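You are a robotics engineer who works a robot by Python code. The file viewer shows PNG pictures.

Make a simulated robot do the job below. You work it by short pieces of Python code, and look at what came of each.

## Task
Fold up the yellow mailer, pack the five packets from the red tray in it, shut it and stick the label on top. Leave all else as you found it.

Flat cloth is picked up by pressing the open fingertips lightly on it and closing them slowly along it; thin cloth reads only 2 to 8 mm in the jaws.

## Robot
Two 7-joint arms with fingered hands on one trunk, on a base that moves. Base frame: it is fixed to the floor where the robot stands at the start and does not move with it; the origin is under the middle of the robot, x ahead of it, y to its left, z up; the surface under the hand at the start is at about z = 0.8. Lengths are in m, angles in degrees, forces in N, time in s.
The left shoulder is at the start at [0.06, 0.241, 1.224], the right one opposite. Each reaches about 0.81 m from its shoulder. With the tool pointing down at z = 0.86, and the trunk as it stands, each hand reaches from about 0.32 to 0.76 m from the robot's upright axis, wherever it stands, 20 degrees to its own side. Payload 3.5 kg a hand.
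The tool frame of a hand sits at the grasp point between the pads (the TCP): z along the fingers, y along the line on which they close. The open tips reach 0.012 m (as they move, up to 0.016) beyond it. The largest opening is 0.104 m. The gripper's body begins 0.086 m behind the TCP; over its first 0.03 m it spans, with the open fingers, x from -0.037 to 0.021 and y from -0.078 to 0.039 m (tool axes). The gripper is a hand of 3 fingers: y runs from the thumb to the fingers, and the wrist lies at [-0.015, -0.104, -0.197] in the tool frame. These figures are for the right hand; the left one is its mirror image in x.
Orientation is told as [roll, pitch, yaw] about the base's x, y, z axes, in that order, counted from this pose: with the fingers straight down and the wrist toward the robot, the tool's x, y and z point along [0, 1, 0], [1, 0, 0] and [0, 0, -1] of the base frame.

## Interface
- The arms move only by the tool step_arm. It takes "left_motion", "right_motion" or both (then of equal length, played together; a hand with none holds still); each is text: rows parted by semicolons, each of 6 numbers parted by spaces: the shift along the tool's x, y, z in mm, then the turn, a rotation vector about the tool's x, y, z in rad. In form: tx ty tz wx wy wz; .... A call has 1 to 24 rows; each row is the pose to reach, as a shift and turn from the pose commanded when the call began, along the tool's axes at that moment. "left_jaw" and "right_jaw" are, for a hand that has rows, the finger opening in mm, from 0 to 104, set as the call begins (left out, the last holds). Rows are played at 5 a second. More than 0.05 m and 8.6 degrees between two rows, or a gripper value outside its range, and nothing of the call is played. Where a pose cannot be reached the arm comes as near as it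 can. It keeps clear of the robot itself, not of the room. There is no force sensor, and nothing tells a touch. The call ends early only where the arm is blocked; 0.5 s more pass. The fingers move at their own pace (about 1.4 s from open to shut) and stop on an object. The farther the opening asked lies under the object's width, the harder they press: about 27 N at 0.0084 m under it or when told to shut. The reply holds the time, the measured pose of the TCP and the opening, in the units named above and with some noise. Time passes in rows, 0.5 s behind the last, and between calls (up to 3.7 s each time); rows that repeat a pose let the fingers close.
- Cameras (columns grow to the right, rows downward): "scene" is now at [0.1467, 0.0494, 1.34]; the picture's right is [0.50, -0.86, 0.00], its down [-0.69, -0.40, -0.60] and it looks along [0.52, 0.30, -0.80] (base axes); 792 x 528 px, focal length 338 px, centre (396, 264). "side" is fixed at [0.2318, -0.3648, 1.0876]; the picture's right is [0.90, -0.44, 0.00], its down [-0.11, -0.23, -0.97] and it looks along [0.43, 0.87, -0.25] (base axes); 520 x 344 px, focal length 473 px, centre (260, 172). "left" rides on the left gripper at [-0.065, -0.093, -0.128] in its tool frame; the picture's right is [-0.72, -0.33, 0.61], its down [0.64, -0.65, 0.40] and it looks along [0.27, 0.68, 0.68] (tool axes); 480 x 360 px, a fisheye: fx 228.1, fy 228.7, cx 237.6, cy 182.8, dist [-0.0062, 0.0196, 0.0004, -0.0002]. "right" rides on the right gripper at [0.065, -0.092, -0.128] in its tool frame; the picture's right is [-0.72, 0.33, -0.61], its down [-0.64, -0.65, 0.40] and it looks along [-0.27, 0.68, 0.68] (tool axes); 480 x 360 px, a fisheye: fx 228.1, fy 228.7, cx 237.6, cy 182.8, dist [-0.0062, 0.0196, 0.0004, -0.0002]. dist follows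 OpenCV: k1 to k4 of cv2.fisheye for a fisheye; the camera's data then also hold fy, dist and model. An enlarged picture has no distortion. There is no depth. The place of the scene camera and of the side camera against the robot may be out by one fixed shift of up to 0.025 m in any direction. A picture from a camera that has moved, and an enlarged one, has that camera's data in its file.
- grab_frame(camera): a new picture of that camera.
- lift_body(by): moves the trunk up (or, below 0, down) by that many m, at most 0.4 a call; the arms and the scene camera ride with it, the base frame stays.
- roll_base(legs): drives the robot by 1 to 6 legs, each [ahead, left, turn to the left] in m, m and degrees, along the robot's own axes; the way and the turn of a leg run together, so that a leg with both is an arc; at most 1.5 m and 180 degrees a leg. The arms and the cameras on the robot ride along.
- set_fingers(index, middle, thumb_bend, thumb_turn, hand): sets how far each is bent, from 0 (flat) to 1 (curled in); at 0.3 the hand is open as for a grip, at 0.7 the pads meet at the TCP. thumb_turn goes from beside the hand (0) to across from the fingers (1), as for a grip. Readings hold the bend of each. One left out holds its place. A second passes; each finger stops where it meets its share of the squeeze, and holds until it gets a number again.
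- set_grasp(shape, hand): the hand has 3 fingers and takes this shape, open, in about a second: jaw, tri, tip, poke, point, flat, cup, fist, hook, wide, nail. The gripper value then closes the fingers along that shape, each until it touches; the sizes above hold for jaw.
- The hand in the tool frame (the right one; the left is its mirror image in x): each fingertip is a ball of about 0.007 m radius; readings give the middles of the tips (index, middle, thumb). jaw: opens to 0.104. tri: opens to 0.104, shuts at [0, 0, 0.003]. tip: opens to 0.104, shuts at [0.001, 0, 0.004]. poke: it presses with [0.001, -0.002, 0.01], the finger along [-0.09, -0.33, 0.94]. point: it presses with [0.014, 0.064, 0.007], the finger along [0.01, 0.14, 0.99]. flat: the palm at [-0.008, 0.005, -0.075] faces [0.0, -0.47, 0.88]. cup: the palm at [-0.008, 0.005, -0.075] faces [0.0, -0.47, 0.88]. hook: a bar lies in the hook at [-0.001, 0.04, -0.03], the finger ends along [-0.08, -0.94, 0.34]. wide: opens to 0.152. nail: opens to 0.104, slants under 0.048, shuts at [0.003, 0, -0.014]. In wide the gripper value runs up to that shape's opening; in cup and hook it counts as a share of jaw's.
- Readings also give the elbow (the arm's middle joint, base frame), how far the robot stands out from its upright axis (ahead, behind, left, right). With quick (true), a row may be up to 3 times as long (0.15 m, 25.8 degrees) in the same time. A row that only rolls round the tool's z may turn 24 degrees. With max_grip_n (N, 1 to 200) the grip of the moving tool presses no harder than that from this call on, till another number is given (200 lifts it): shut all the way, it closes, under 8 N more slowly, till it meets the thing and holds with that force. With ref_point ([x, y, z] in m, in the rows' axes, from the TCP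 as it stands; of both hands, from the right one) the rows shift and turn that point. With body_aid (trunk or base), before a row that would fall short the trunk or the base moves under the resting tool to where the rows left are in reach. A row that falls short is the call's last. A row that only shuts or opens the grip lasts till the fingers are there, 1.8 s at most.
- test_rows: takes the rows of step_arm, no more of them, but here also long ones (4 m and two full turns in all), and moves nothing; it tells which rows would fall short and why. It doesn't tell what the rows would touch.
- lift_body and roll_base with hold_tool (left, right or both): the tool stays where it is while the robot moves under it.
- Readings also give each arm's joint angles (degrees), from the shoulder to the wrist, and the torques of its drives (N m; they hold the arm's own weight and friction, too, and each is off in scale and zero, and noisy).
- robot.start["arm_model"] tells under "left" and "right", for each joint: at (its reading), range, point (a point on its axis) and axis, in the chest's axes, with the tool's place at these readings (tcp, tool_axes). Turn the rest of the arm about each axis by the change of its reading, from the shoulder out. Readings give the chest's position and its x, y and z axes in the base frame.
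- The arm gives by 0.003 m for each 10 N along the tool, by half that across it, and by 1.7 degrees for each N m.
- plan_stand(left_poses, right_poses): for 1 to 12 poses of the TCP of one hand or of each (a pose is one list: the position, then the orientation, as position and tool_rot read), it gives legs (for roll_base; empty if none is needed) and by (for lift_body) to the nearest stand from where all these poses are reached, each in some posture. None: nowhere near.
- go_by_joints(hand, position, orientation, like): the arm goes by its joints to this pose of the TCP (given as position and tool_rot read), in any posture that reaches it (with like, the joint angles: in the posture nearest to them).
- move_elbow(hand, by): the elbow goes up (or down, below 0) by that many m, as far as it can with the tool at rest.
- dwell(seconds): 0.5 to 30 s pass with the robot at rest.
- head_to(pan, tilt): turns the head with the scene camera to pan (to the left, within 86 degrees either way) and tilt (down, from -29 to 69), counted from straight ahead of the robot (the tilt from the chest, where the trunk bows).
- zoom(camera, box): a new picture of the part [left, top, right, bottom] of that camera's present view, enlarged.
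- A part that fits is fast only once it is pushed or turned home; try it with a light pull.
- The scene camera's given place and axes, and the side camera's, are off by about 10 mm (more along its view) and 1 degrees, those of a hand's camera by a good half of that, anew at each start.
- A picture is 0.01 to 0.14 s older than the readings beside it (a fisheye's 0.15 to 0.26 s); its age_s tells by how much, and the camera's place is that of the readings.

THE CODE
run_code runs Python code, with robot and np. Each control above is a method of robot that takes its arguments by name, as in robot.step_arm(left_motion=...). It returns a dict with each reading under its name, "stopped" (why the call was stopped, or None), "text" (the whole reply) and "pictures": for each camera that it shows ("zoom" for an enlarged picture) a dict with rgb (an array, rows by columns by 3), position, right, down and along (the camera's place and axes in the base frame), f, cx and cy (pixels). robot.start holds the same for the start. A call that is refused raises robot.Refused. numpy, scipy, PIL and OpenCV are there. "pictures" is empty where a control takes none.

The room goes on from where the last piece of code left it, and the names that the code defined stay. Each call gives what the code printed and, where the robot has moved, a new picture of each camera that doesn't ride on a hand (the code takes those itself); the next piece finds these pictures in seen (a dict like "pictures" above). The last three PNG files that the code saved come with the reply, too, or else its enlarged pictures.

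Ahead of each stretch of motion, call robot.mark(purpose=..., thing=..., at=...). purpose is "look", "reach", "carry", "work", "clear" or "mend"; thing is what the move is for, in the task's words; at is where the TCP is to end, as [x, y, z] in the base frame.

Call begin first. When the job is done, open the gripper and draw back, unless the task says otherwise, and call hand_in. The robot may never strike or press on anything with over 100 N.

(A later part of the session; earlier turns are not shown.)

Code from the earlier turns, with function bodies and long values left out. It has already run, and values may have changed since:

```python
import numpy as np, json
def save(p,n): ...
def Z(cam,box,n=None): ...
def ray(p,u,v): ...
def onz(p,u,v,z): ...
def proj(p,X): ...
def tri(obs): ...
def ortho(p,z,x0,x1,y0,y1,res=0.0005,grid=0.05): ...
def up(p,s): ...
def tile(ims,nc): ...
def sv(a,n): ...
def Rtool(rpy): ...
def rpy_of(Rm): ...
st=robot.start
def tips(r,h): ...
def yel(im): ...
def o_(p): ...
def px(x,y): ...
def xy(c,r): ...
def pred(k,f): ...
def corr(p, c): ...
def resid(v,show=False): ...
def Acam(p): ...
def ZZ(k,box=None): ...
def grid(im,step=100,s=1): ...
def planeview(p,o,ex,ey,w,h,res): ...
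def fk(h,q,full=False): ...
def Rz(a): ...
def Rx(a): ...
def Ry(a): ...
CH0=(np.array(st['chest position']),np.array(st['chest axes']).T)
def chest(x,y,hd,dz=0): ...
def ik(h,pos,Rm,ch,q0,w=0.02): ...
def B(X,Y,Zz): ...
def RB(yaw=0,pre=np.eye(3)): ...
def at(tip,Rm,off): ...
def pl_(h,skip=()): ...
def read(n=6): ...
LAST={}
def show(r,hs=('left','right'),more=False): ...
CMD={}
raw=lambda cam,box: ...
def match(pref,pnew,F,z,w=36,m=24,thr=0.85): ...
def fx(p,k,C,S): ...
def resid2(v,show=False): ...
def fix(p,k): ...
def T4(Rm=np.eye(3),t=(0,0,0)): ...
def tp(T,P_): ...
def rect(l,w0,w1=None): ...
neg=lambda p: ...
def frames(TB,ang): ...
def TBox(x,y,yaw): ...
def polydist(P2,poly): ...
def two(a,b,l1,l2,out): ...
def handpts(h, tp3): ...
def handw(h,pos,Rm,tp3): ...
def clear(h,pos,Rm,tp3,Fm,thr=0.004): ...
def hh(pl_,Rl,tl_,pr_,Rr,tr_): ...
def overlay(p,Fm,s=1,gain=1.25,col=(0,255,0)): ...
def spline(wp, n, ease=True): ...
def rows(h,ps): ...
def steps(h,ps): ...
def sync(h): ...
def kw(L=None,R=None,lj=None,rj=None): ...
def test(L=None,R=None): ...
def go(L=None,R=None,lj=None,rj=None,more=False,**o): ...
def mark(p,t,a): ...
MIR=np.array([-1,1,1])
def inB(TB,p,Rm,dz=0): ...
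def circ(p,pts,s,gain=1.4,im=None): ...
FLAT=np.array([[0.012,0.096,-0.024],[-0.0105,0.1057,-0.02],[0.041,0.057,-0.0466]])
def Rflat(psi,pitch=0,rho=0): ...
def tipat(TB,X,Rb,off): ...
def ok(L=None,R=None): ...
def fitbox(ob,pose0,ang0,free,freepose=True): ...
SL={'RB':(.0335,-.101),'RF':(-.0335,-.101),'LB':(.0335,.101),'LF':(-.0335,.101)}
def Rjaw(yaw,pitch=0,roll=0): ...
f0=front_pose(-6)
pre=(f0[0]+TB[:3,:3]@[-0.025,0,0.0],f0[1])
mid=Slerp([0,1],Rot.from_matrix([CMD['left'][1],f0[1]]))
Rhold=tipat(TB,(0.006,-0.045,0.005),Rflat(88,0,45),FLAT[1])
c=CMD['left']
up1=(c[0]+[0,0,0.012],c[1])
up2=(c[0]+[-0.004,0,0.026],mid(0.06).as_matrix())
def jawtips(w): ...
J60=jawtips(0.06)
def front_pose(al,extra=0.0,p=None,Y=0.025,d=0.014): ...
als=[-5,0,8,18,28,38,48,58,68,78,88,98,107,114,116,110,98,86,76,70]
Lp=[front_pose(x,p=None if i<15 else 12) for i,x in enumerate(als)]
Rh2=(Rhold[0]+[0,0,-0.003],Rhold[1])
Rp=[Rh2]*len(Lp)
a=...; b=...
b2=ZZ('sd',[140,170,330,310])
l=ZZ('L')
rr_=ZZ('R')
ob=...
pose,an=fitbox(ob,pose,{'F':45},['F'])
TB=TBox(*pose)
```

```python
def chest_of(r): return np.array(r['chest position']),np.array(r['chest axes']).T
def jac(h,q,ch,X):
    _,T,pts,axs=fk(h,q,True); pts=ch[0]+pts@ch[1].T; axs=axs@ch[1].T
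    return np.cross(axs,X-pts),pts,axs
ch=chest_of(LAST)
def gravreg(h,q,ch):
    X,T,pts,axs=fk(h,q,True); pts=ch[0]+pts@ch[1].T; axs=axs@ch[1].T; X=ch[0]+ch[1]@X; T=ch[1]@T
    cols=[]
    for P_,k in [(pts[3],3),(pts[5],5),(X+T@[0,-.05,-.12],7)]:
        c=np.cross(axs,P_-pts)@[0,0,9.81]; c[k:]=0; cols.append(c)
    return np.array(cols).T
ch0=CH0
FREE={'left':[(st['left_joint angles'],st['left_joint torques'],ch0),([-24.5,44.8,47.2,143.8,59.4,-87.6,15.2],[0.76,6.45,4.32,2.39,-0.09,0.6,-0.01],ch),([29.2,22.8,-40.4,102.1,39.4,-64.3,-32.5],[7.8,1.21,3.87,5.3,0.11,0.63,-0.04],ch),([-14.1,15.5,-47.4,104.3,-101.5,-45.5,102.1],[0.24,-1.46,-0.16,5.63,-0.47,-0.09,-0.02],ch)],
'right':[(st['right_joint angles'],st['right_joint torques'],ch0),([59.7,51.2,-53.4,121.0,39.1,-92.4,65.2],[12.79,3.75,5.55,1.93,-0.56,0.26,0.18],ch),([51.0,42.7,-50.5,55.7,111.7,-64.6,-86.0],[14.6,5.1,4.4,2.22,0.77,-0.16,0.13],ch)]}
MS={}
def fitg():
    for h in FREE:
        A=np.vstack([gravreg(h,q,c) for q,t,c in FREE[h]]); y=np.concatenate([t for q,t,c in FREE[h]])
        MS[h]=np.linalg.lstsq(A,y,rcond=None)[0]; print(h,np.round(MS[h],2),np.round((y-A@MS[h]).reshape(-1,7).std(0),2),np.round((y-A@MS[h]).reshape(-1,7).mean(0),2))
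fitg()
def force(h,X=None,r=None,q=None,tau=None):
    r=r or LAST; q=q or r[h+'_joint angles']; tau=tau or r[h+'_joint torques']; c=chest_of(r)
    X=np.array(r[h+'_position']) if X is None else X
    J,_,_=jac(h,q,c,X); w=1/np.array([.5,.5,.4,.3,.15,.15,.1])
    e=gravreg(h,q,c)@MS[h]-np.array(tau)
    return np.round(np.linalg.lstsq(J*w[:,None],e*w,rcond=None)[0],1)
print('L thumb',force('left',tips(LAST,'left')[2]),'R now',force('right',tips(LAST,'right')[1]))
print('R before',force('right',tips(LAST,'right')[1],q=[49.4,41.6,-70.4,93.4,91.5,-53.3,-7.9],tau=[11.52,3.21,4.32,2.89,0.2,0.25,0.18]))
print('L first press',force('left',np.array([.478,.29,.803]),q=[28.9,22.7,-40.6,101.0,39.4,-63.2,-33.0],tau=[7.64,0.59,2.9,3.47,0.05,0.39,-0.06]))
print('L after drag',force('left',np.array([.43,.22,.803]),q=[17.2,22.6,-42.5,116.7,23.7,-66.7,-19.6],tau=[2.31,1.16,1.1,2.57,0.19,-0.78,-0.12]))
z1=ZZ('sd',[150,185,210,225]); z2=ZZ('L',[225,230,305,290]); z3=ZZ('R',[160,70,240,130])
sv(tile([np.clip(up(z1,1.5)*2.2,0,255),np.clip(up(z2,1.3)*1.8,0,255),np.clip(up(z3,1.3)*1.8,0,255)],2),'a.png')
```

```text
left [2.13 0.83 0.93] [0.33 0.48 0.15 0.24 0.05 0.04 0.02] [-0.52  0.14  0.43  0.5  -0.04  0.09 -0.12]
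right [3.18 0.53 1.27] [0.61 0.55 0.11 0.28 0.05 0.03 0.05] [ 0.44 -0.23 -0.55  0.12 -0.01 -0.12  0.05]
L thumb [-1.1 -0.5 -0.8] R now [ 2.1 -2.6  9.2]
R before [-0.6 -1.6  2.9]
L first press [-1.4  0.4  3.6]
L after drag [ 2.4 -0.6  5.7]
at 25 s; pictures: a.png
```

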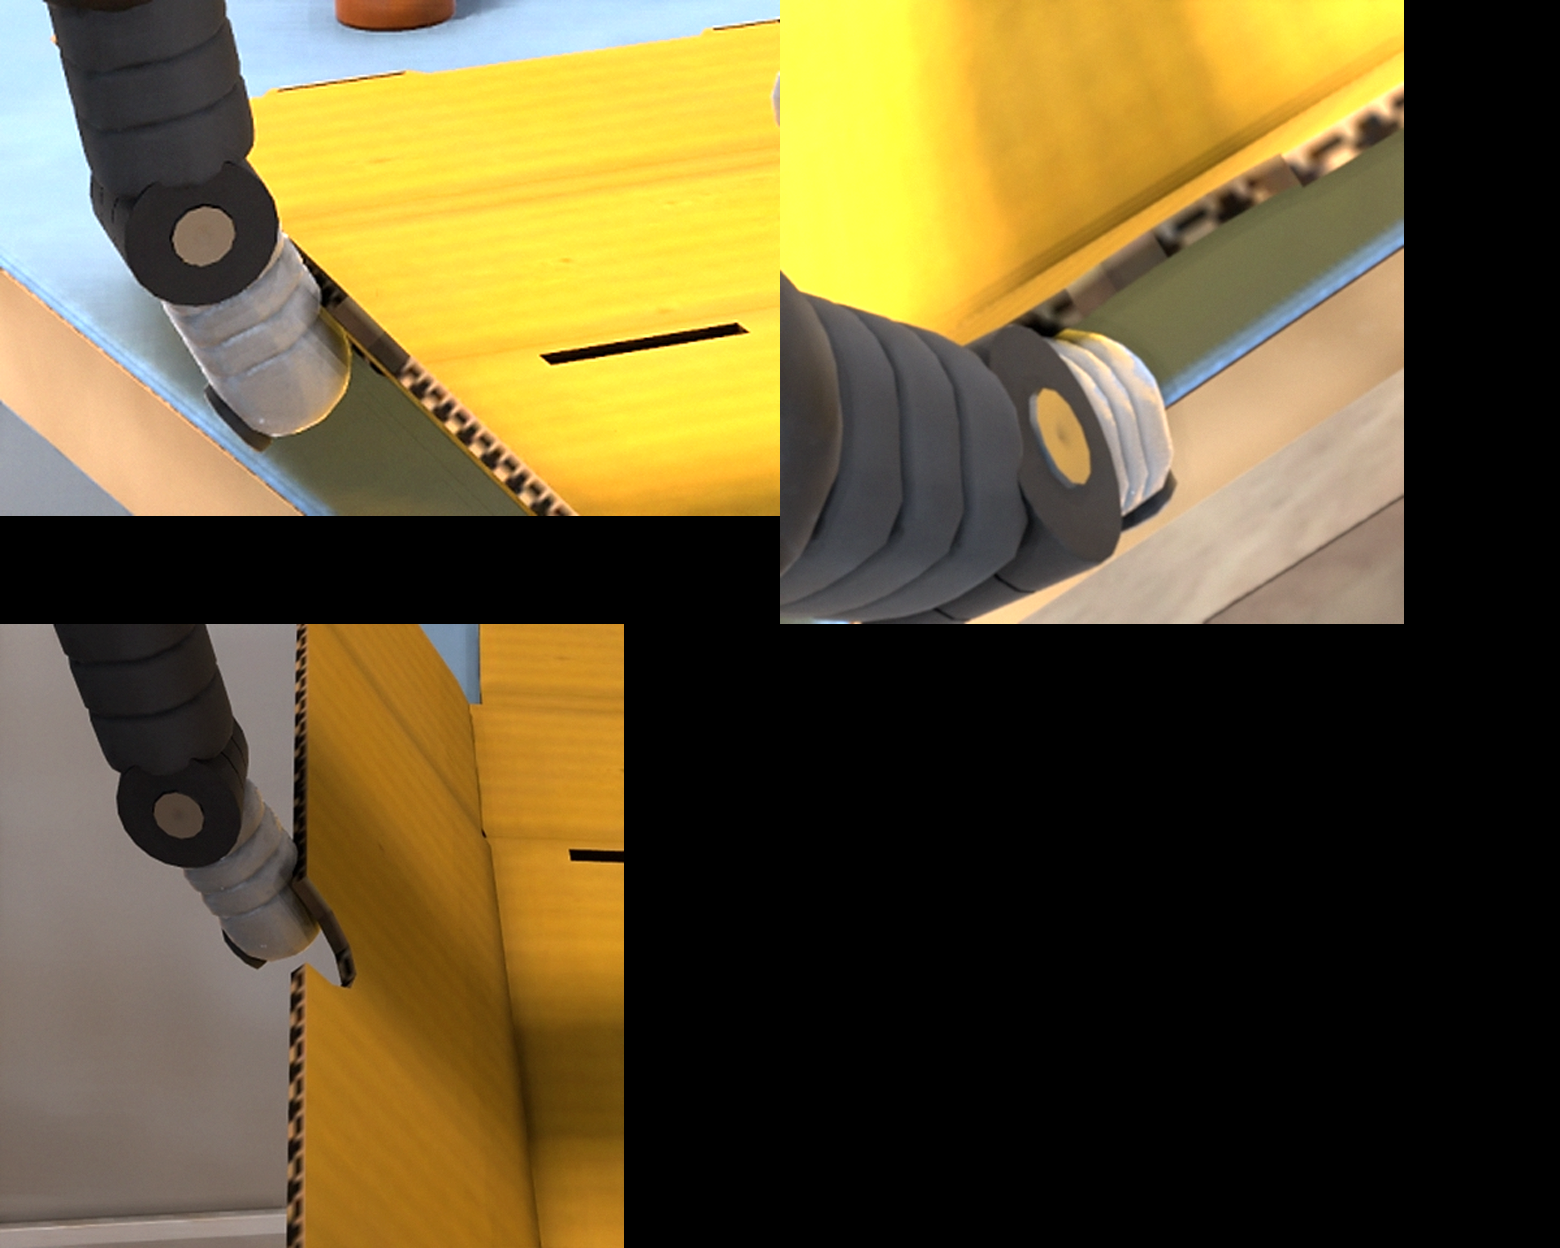

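```python
pose1=pose.copy()
c=CMD['left']; e=front_pose(18,p=28,Y=0.03,d=0.016)
Lp=spline([c,front_pose(34,p=18,Y=0.025),e],4); Lp+=[e]*5
Rh3=tipat(TB,(0.030,-0.018,0.000),Rflat(92,0,45),FLAT[1]); c=CMD['right']
Rp=[c]*3+[(c[0]+[0,0,0.008],c[1]),((c[0]+Rh3[0])/2+[0,0,0.018],Rh3[1]),(Rh3[0]+[0,0,0.014],Rh3[1]),(Rh3[0]+[0,0,0.007],Rh3[1]),(Rh3[0]+[0,0,0.002],Rh3[1]),Rh3]
print(clear('left',*e,J60,frames(TB,{'F':18})),[clear('right',*Rh3,FLAT,frames(TB,{'F':x})) for x in(120,140,160)])
if ok(Lp,Rp):
    mark('mend','hold on the base of the yellow mailer',Rp[-1][0]); r=go(Lp,Rp,more=True)
    print('L',force('left',tips(LAST,'left')[2]),'R',force('right',tips(LAST,'right')[1]))
    a=ZZ('sc',[250,220,550,420]); sv(grid(overlay(a,frames(TB,{'F':25}),1.5)),'a.png')
    rr_=ZZ('R'); b=ZZ('sd',[120,170,330,310]); sv(tile([overlay(rr_,frames(TB,{'F':25}),1.8),overlay(b,frames(TB,{'F':25}),2)],2),'b.png')
```

```text
['F/thumb:-3'] [['base/middle:-7', 'table/middle:-7'], ['base/middle:-7', 'table/middle:-7'], ['base/middle:-7', 'table/middle:-7']]
t 27.4 stopped: None
left: p[0.404, 0.2697, 0.821] r[0.1, -28.0, 1.7] w0.0608 b[0.47, 0.47, 0.46, 1.0] q[-1.5, 20.7, -48.1, 119.4, -42.3, -53.6, 56.5] dev mm [-0.1 -0.6 -1.3] deg [0.1 0.  0.2]
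   tips(tool) [[-0.0064, 0.0366, 0.0039], [0.0109, 0.0367, 0.0045], [0.0002, -0.0376, 0.0028]] tau [2.7, -0.54, 1.21, 6.09, -0.48, 0.45, 0.03] elbow [0.0054, 0.4621, 0.9326]
right: p[0.455, 0.1362, 0.8066] r[32.3, 7.4, 65.1] w0.0 b[0.0, 0.0, 0.32, 0.0] q[52.0, 34.1, -68.9, 82.4, 92.9, -55.6, -11.6] dev mm [ 1.5 -0.7  1.2] deg [ 0.8 -0.5 -0.3]
   tips(tool) [[0.0119, 0.0962, -0.024], [-0.0068, 0.1083, -0.0221], [0.0408, 0.0568, -0.0466]] tau [11.13, 2.65, 3.64, 1.85, -0.1, 0.06, 0.25] elbow [0.3582, -0.1989, 1.0459]
L [ 2.  -0.8 -2.2] R [-1.2 -2.   6. ]
at 27 s; pictures: scene, side, a.png
```

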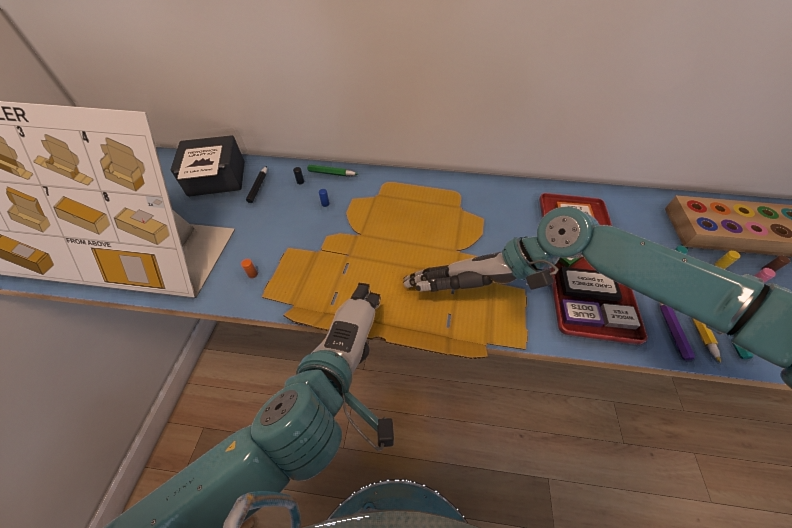

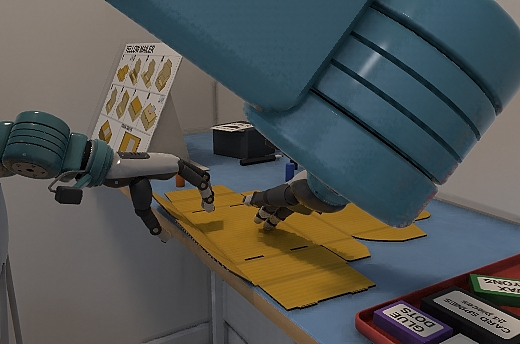

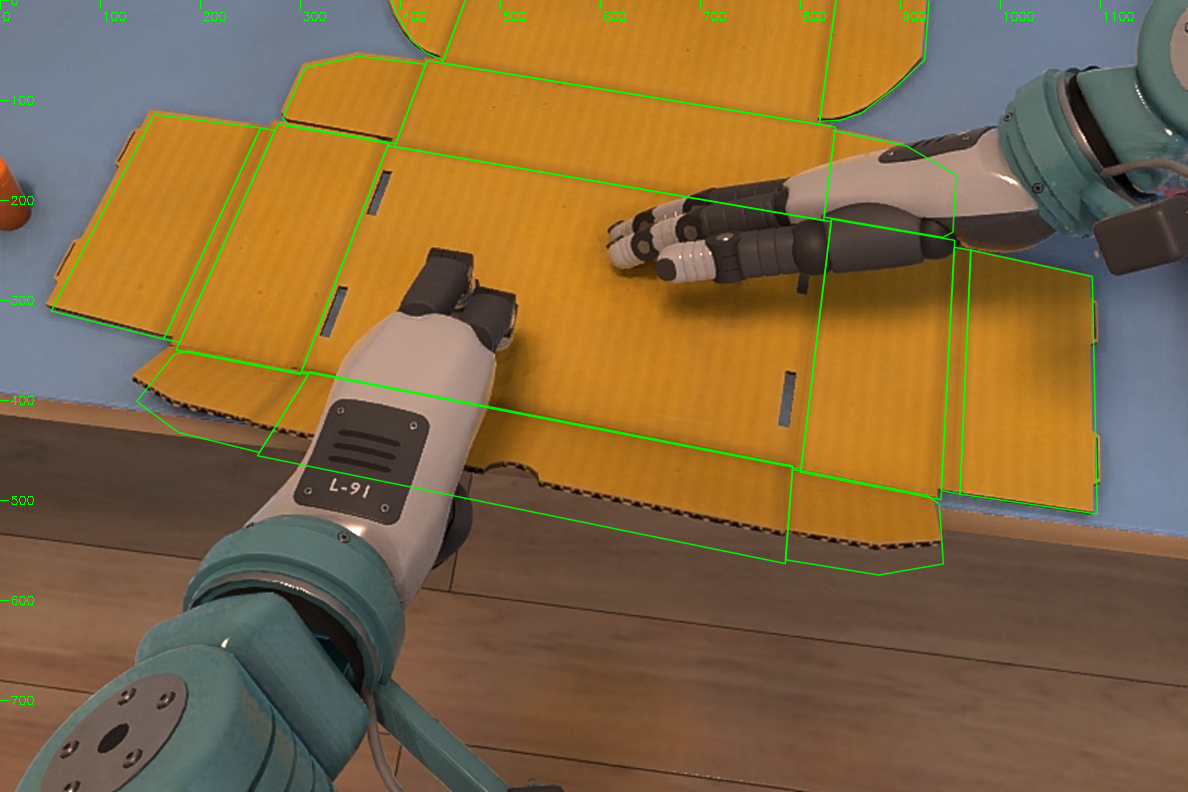

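```python
FREE['left'].append((LAST['left_joint angles'],LAST['left_joint torques'],chest_of(LAST)))
pose=np.array([0.4858,0.2438,1.5]); TB=TBox(*pose)
als=[28,38,48,58,68,78,88,98,108,118,128,137,144,147]
pit=lambda x:28-20*np.clip((x-18)/120,0,1)
Lp=[front_pose(x,p=pit(x),Y=0.03,d=0.013) for x in als]
Rh4=(Rh3[0]+[0,0,-0.004],Rh3[1]); Rp=[Rh4]*len(Lp)
print([hh(*x,J60,*Rh4,FLAT)[0] for x in Lp])
if ok(Lp,Rp):
    mark('work','fold the front wall up',Lp[-1][0]); r=go(Lp,Rp,more=True)
    b1=ZZ('sd',[120,170,330,310]); r1=ZZ('R'); a1=ZZ('sc',[250,220,550,420])
    print('L',force('left',tips(LAST,'left')[2]),'R',force('right',tips(LAST,'right')[1]))
    Lp=[front_pose(x,p=8,Y=0.03,d=0.013) for x in(138,122,106,90,76,64,56)]
    r=go(Lp)
    b=ZZ('sd',[120,170,330,310]); rr_=ZZ('R'); a=ZZ('sc',[250,220,550,420])
    sv(tile([overlay(b1,frames(TB,{'F':145}),1.8),overlay(b,frames(TB,{'F':90}),1.8),overlay(r1,frames(TB,{'F':145}),1.8),overlay(rr_,frames(TB,{'F':90}),1.8)],2),'b.png')
    sv(grid(overlay(a,frames(TB,{'F':90}),1.5)),'a.png')
```

```text
[59, 57, 55, 54, 54, 54, 53, 51, 50, 48, 47, 46, 47, 47]
t 30.8 stopped: None
left: p[0.4892, 0.2725, 0.8421] r[-0.1, -7.9, 1.6] w0.0579 b[0.47, 0.47, 0.49, 1.0] q[24.8, 13.1, -44.7, 108.4, -4.8, -76.2, 39.3] dev mm [-1.7 -1.4  0.6] deg [-0.1  0.1  0.1]
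   tips(tool) [[-0.0064, 0.0366, 0.0039], [0.0109, 0.0367, 0.0045], [-0.0003, -0.0362, 0.0033]] tau [7.62, -1.38, 2.52, 4.45, -0.3, 0.79, 0.03] elbow [0.1453, 0.4475, 0.9455]
right: p[0.4587, 0.1387, 0.8055] r[32.0, 6.1, 64.2] w0.0 b[0.0, 0.0, 0.32, 0.0] q[51.5, 34.0, -68.4, 82.1, 92.8, -54.3, -12.1] dev mm [5.2 1.8 4.1] deg [ 1.8 -1.4 -1.1]
   tips(tool) [[0.0119, 0.0962, -0.024], [-0.0117, 0.107, -0.0223], [0.0408, 0.0568, -0.0466]] tau [6.23, 3.06, -0.32, 2.33, -0.23, -2.25, 0.24] elbow [0.3555, -0.2035, 1.0445]
L [-1.8  0.3  1.7] R [5.6 1.  9.7]
t 32.8 stopped: None
left: p[0.4227, 0.2724, 0.8408] r[-0.1, -8.1, 1.8] w0.0597 b[0.47, 0.47, 0.47, 0.99] q[16.0, 18.1, -47.6, 121.3, -10.3, -79.9, 42.6] dev mm [-2.   0.2 -0.8] deg [-0.1 -0.1  0.3]
right: p[0.458, 0.1372, 0.8078] r[32.1, 5.7, 64.5] w0.0 b[0.0, 0.01, 0.32, 0.0] q[51.3, 34.2, -68.3, 82.5, 93.0, -54.2, -12.6] dev mm [4.5 0.3 6.4] deg [ 2.3 -1.4 -0.9]
at 33 s; pictures: scene, side, b.png, a.png
```

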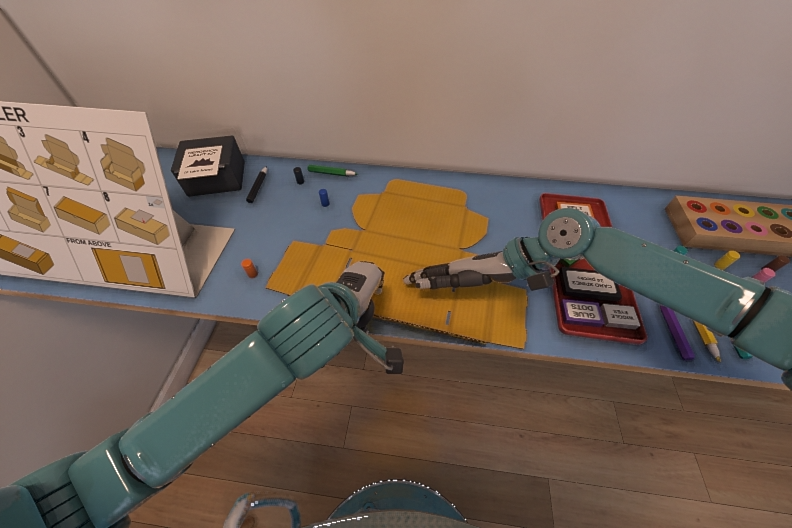

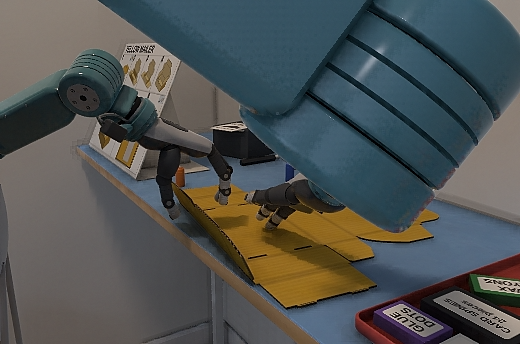

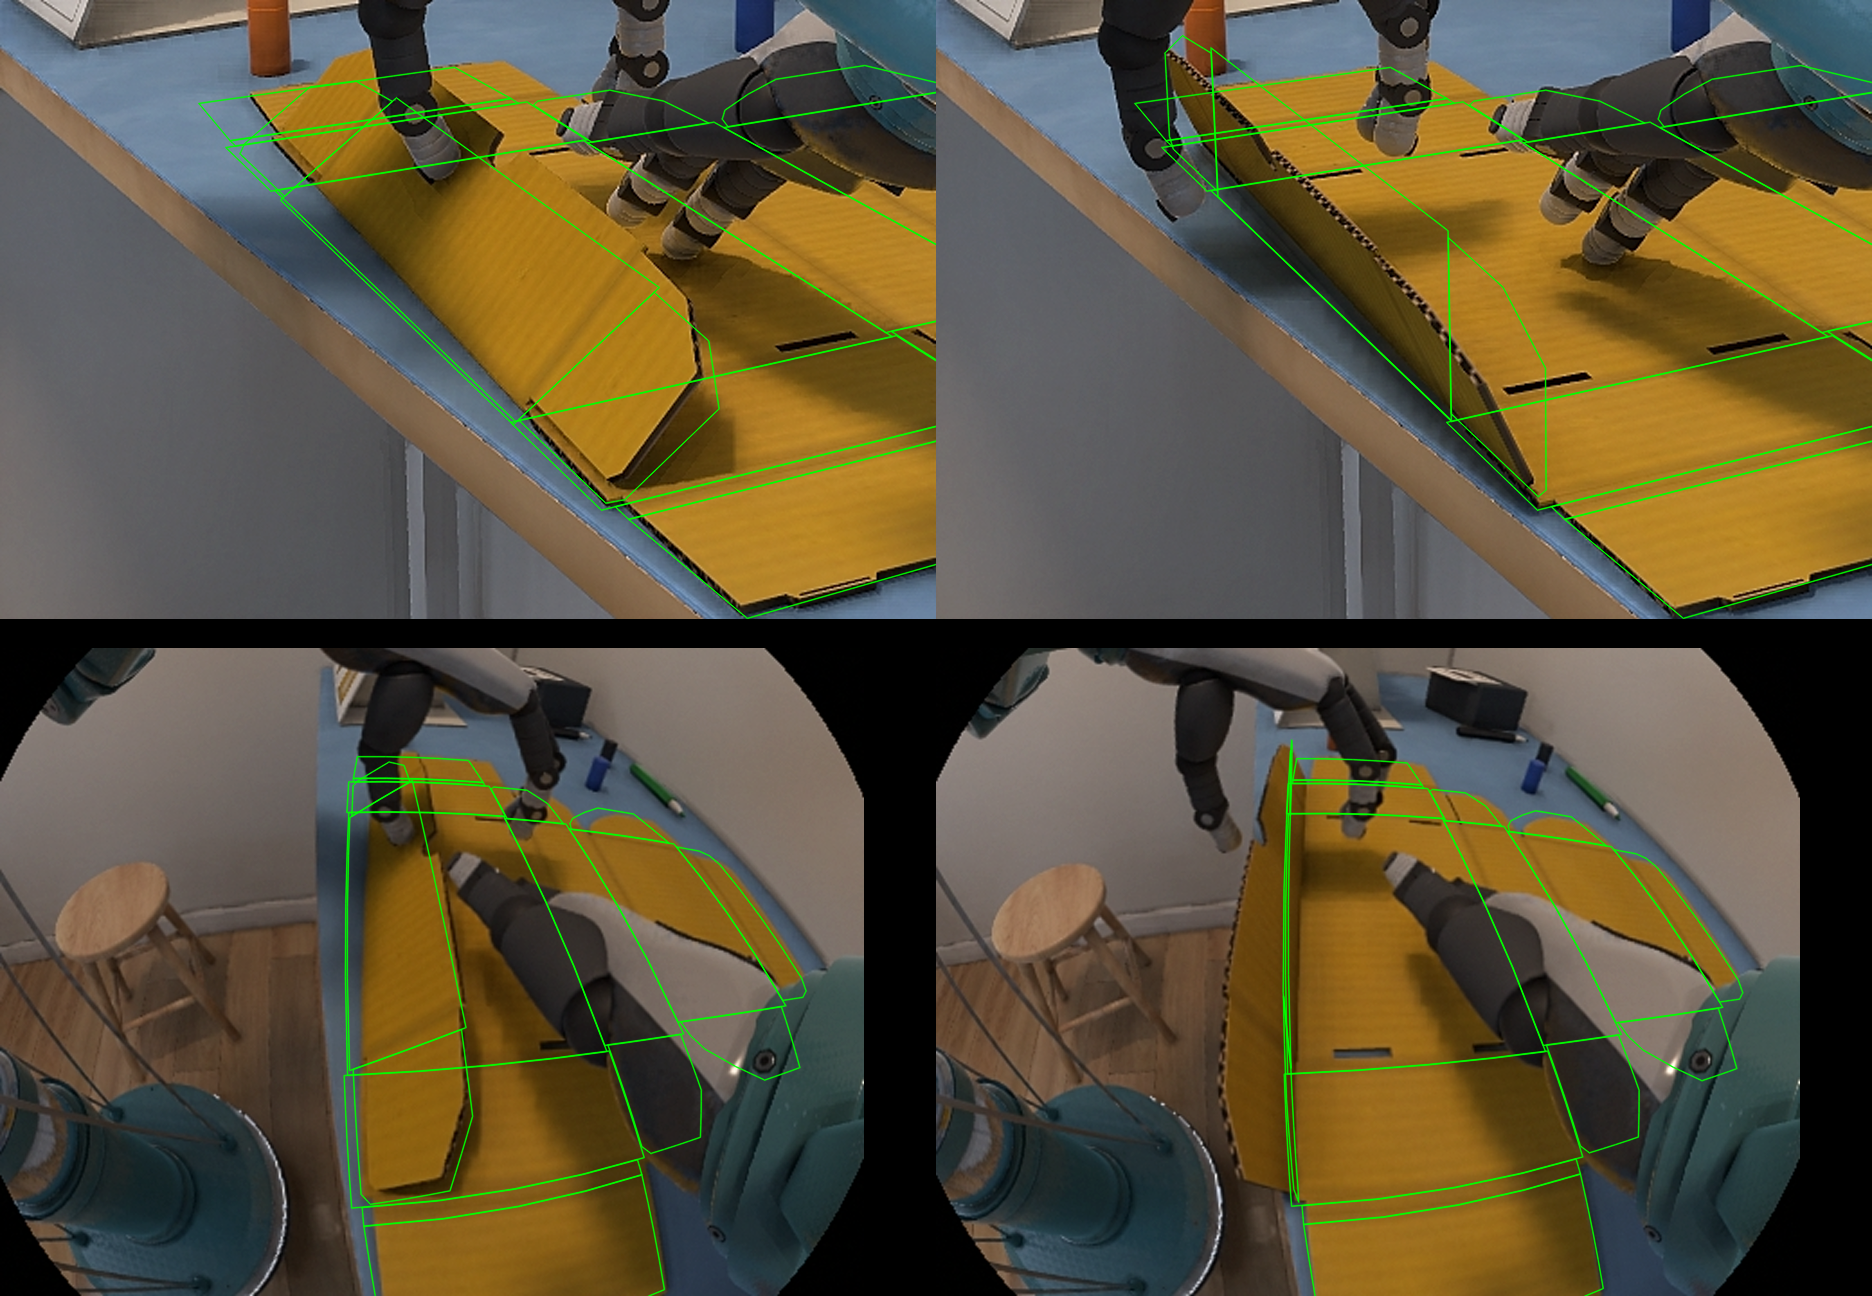

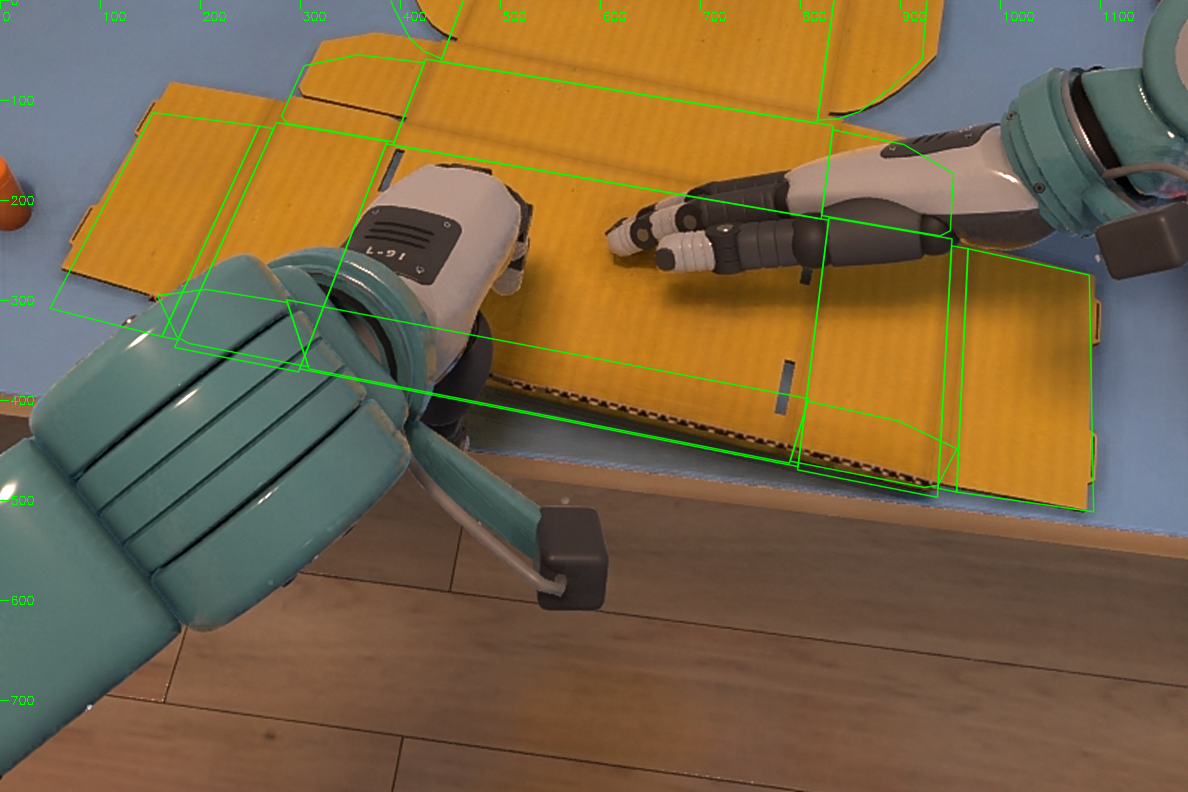

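```python
ob=[(a,1.5,785,388,'base',SL['RF']),(a,1.5,1086,509,'RI',(.0545,-.058)),(a,1.5,170,82,'LI',(.0545,-.058)),(a,1.5,63,269,'LI',(.0545,.058)),(a,1.5,937,54,'DR',(.0485,.054)),
(b,1.8,1547-936,383,'base',SL['RF']),(b,1.8,1748-936,345,'base',SL['RB']),(b,1.8,1490-936,392,'FR',(.0595,-.04)),(rr_,1.8,1232-936,1139-648,'FR',(.0595,-.04)),(a,1.5,935,484,'FR',(.0595,-.04)),(a,1.5,152,298,'FL',(.0595,.04))]
pose,an=fitbox(ob,pose,{'F':68},['F']); TB=TBox(*pose)
ob=[(b1,1.8,697,372,'FR',(.0595,-.04,-.0015)),(b1,1.8,686,298,'FR',(.035,-.053,-.0015)),(b1,1.8,643,249,'F',(.057,.1045,-.0015))]
fitbox(ob,pose,{'F':130},['F'],False)
z1=ZZ('sd',[225,225,305,300]); sv(tile([np.clip(up(z1,1.8)*1.7,0,255),overlay(z1,frames(TB,an),1.8,1.7)],2),'a.png')
print(force('right',tips(LAST,'right')[1]),np.round(tp(np.linalg.inv(TB),np.r_[tips(LAST,'left'),tips(LAST,'right')])*1000,1))
```

```text
pose [ 0.4961  0.2461 -1.3025] {'F': 63.5} res [ 1.7  2.7  1.   1.5  1.7  0.5  0.9  3.6 11.5  1.   2.5]
pose [ 0.4961  0.2464 -1.3025] {'F': 133.2} res [1.3 1.7 1. ]
[ 2.9 -0.7 12.5] [[ -36.9   20.2   40.9]
 [ -37.6   37.5   40.3]
 [-109.5   22.1   31.1]
 [   7.2  -21.1   23.6]
 [  22.7  -21.8    7. ]
 [ -18.9  -48.6   61.8]]
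at 33 s; pictures: a.png
```

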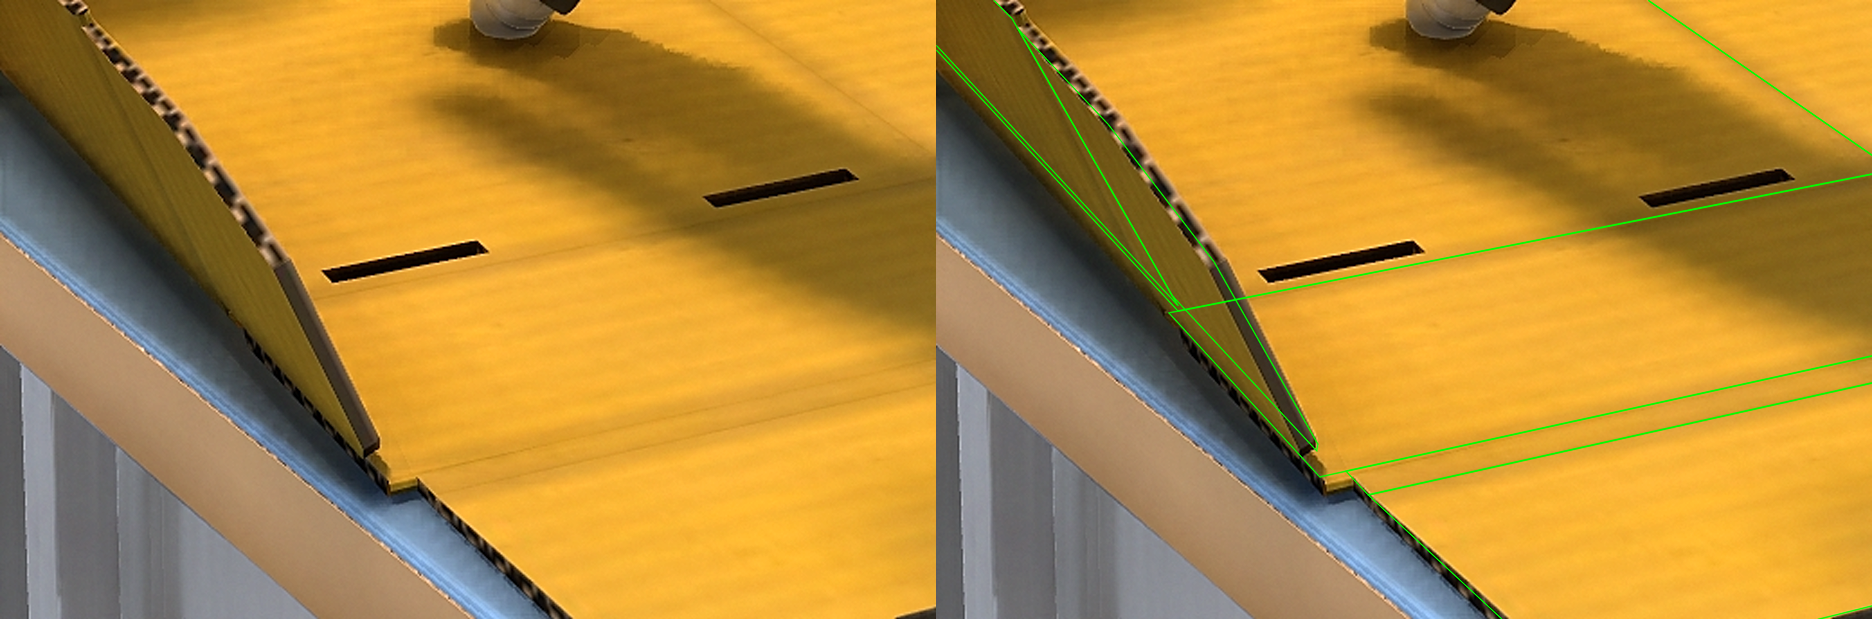

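```python
pose=np.array([0.4968,0.2462,-1.3]); TB=TBox(*pose)
def fpose(al,s,p=8,Y=0.026,yaw=2.8):
    a_=np.radians(al); es=np.array([-np.cos(a_),0,np.sin(a_)]); en=np.array([-np.sin(a_),0,-np.cos(a_)])
    return tipat(TB,np.array([-0.0635,Y,0.002])+s*es+0.0095*en,Rjaw(yaw,p),J60[2]*MIR)
Lp=[fpose(x,s) for x,s in[(62,.046),(76,.048),(92,.048),(108,.048),(122,.047),(136,.046),(148,.045),(159,.044),(168,.043),(175,.043),(179,.043)]]
print([hh(*x,J60,np.array(LAST['right_position']),Rtool(LAST['right_tool_rot']),FLAT)[0] for x in Lp],clear('left',*Lp[-1],J60,frames(TB,{'F':179})))
if ok(Lp):
    mark('work','crease the front wall flat',Lp[-1][0]); r=go(Lp,more=True)
    b1=ZZ('sd',[150,170,330,310]); a1=ZZ('sc',[250,220,550,420])
    print('L',force('left',tips(LAST,'left')[2]),'R',force('right',tips(LAST,'right')[1]))
    Lp=[fpose(x,.046) for x in(168,150,130,110,94,82,74)]
    r=go(Lp)
    b=ZZ('sd',[150,170,330,310]); a=ZZ('sc',[250,220,550,420])
    sv(tile([overlay(b1,frames(TB,{'F':178}),1.8),overlay(b,frames(TB,{'F':90}),1.8)],2),'b.png')
    sv(grid(overlay(a,frames(TB,{'F':90}),1.5)),'a.png')
```

```text
[43, 44, 44, 45, 46, 47, 47, 43, 41, 40, 39] ['base/thumb:2', 'F/thumb:1']
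t 35.5 stopped: None
left: p[0.5097, 0.2714, 0.8397] r[-0.4, -6.2, 1.5] w0.0639 b[0.47, 0.47, 0.44, 1.0] q[29.1, 11.4, -44.8, 101.9, -1.3, -75.1, 38.7] dev mm [-4.4 -2.2 18. ] deg [-0.4  1.8 -0. ]
   tips(tool) [[-0.0064, 0.0366, 0.0039], [0.0109, 0.0367, 0.0045], [0.0018, -0.0445, 0.0022]] tau [2.29, 2.31, 1.19, -5.1, -0.71, 0.79, -0.05] elbow [0.1669, 0.4421, 0.9562]
right: p[0.4547, 0.1384, 0.8089] r[31.7, 5.6, 64.7] w0.0 b[0.0, 0.0, 0.32, 0.0] q[51.3, 34.2, -68.3, 82.3, 93.0, -54.3, -12.7] dev mm [1.2 1.5 7.5] deg [ 2.2 -1.8 -0.6]
   tips(tool) [[0.0119, 0.0962, -0.024], [-0.0124, 0.1061, -0.0189], [0.0408, 0.0568, -0.0466]] tau [7.84, 2.86, 0.03, 0.37, -0.69, -1.7, 0.36] elbow [0.3522, -0.2022, 1.0437]
L [-16.9   0.8  32.8] R [ 1.7 -0.9 12.3]
t 37.6 stopped: None
left: p[0.4491, 0.2749, 0.853] r[0.1, -7.9, 1.5] w0.0586 b[0.47, 0.47, 0.49, 1.0] q[20.3, 16.3, -45.9, 118.4, -6.9, -80.9, 40.6] dev mm [-0.4 -0.2 -0.1] deg [0.1 0.1 0. ]
right: p[0.4592, 0.1369, 0.8077] r[32.0, 6.0, 64.2] w0.0 b[0.0, 0.0, 0.32, 0.0] q[51.4, 34.3, -68.3, 82.5, 92.8, -54.1, -12.1] dev mm [ 5.7 -0.   6.3] deg [ 1.9 -1.4 -1.1]
at 38 s; pictures: scene, side, b.png, a.png
```

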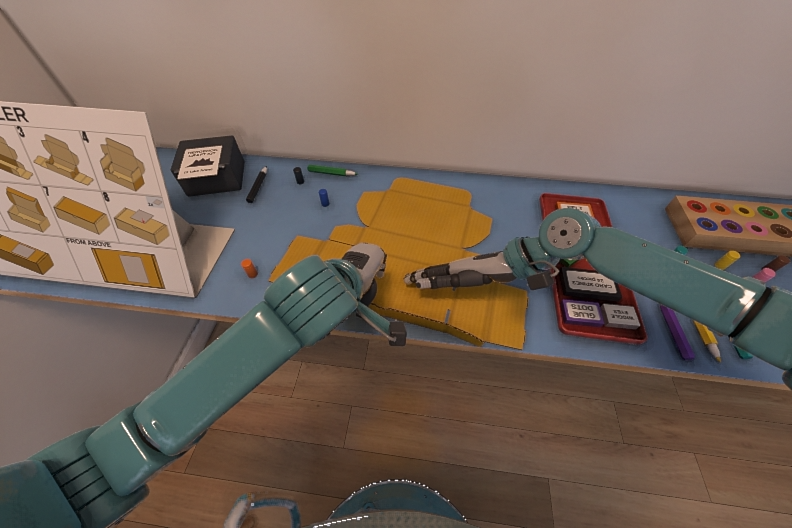

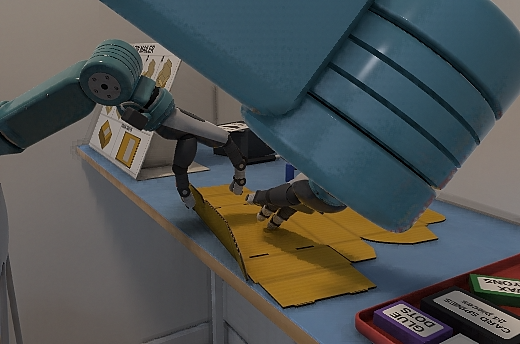

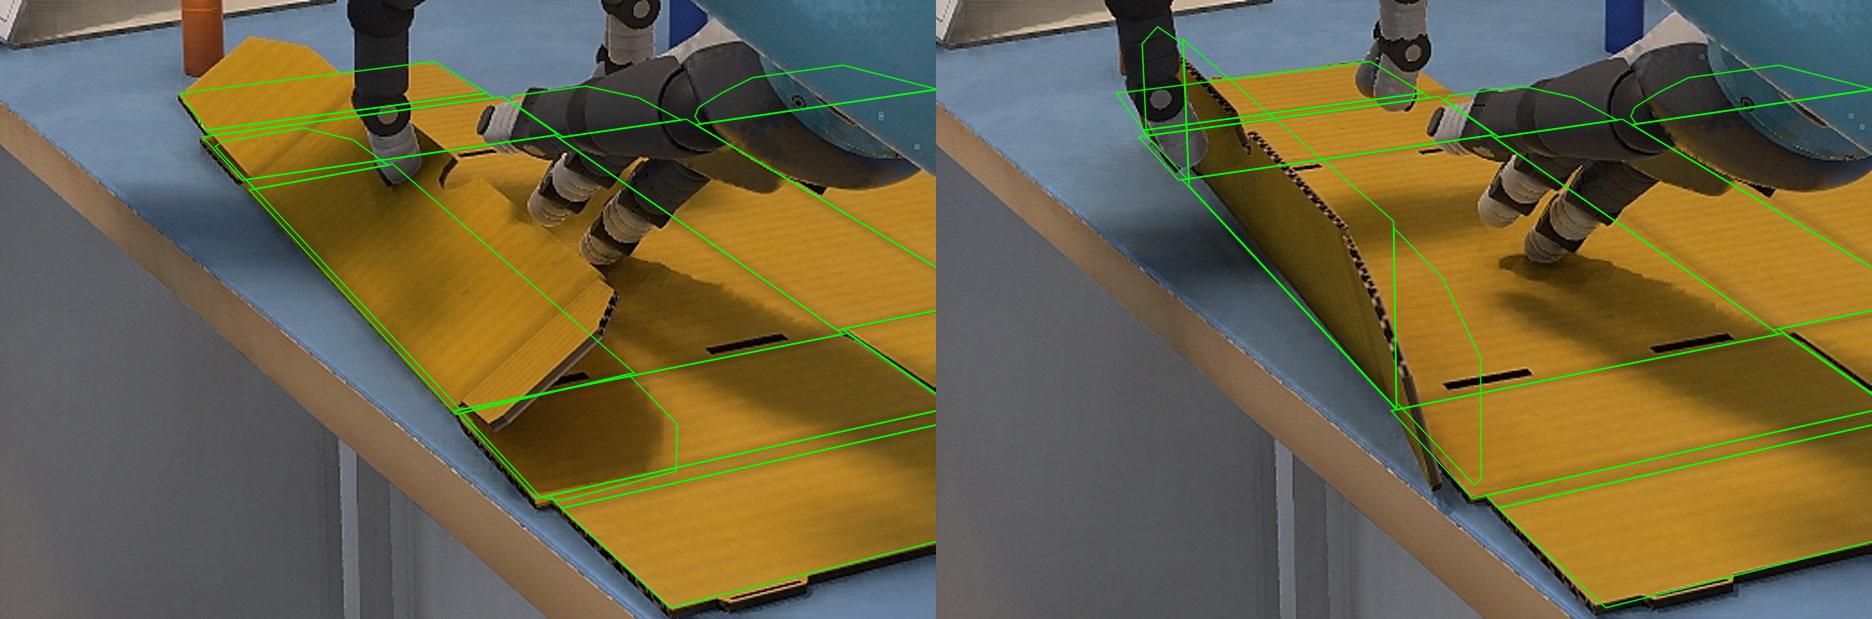

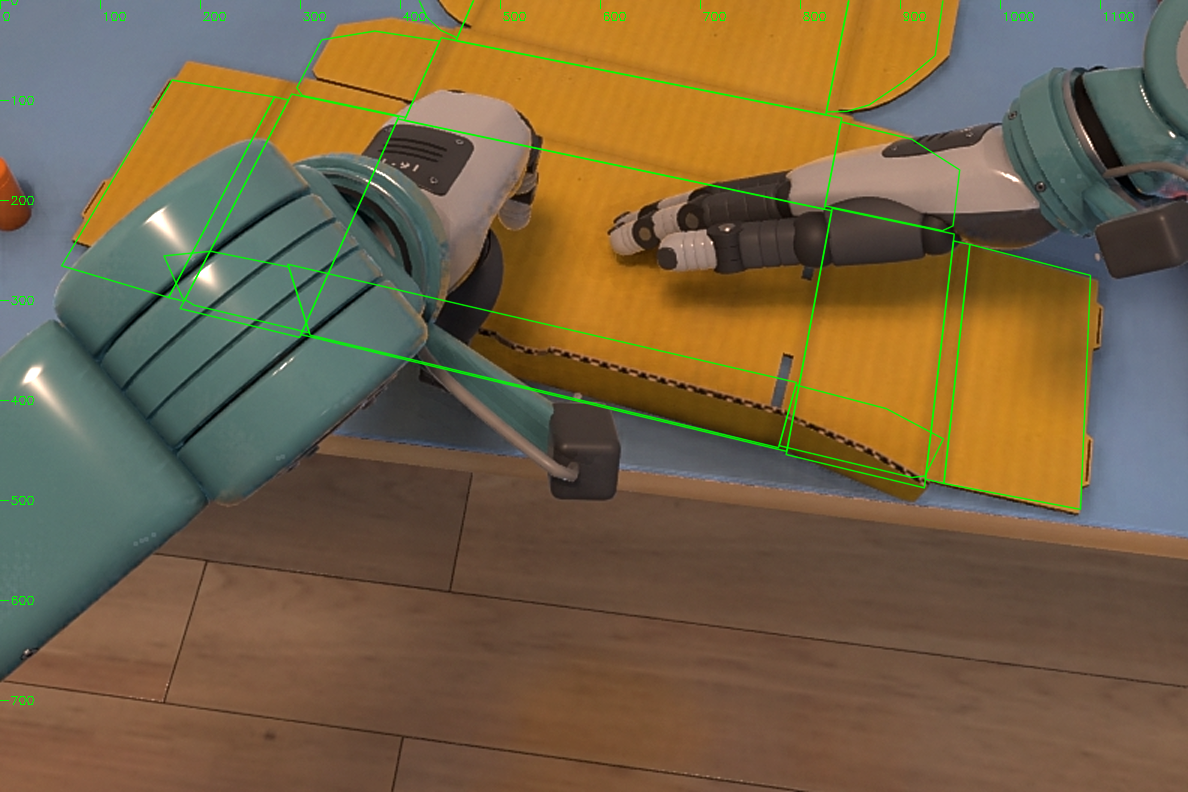

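```python
z1=ZZ('sd',[190,195,300,300]); z2=ZZ('sc',[400,290,510,363]); rr_=ZZ('R'); l=ZZ('L')
sv(tile([grid(np.clip(up(z1,1.8)*1.7,0,255).astype('uint8')),grid(np.clip(up(z2,1.18)*1.4,0,255).astype('uint8'))],2),'a.png')
sv(tile([grid(np.clip(up(l,2)*1.2,0,255).astype('uint8')),grid(np.clip(up(rr_,2)*1.6,0,255).astype('uint8'))],2),'b.png')
sv(grid(np.clip(up(b1,3)*1.5,0,255).astype('uint8')),'c.png')
```

```text
at 38 s; pictures: a.png, b.png, c.png
```

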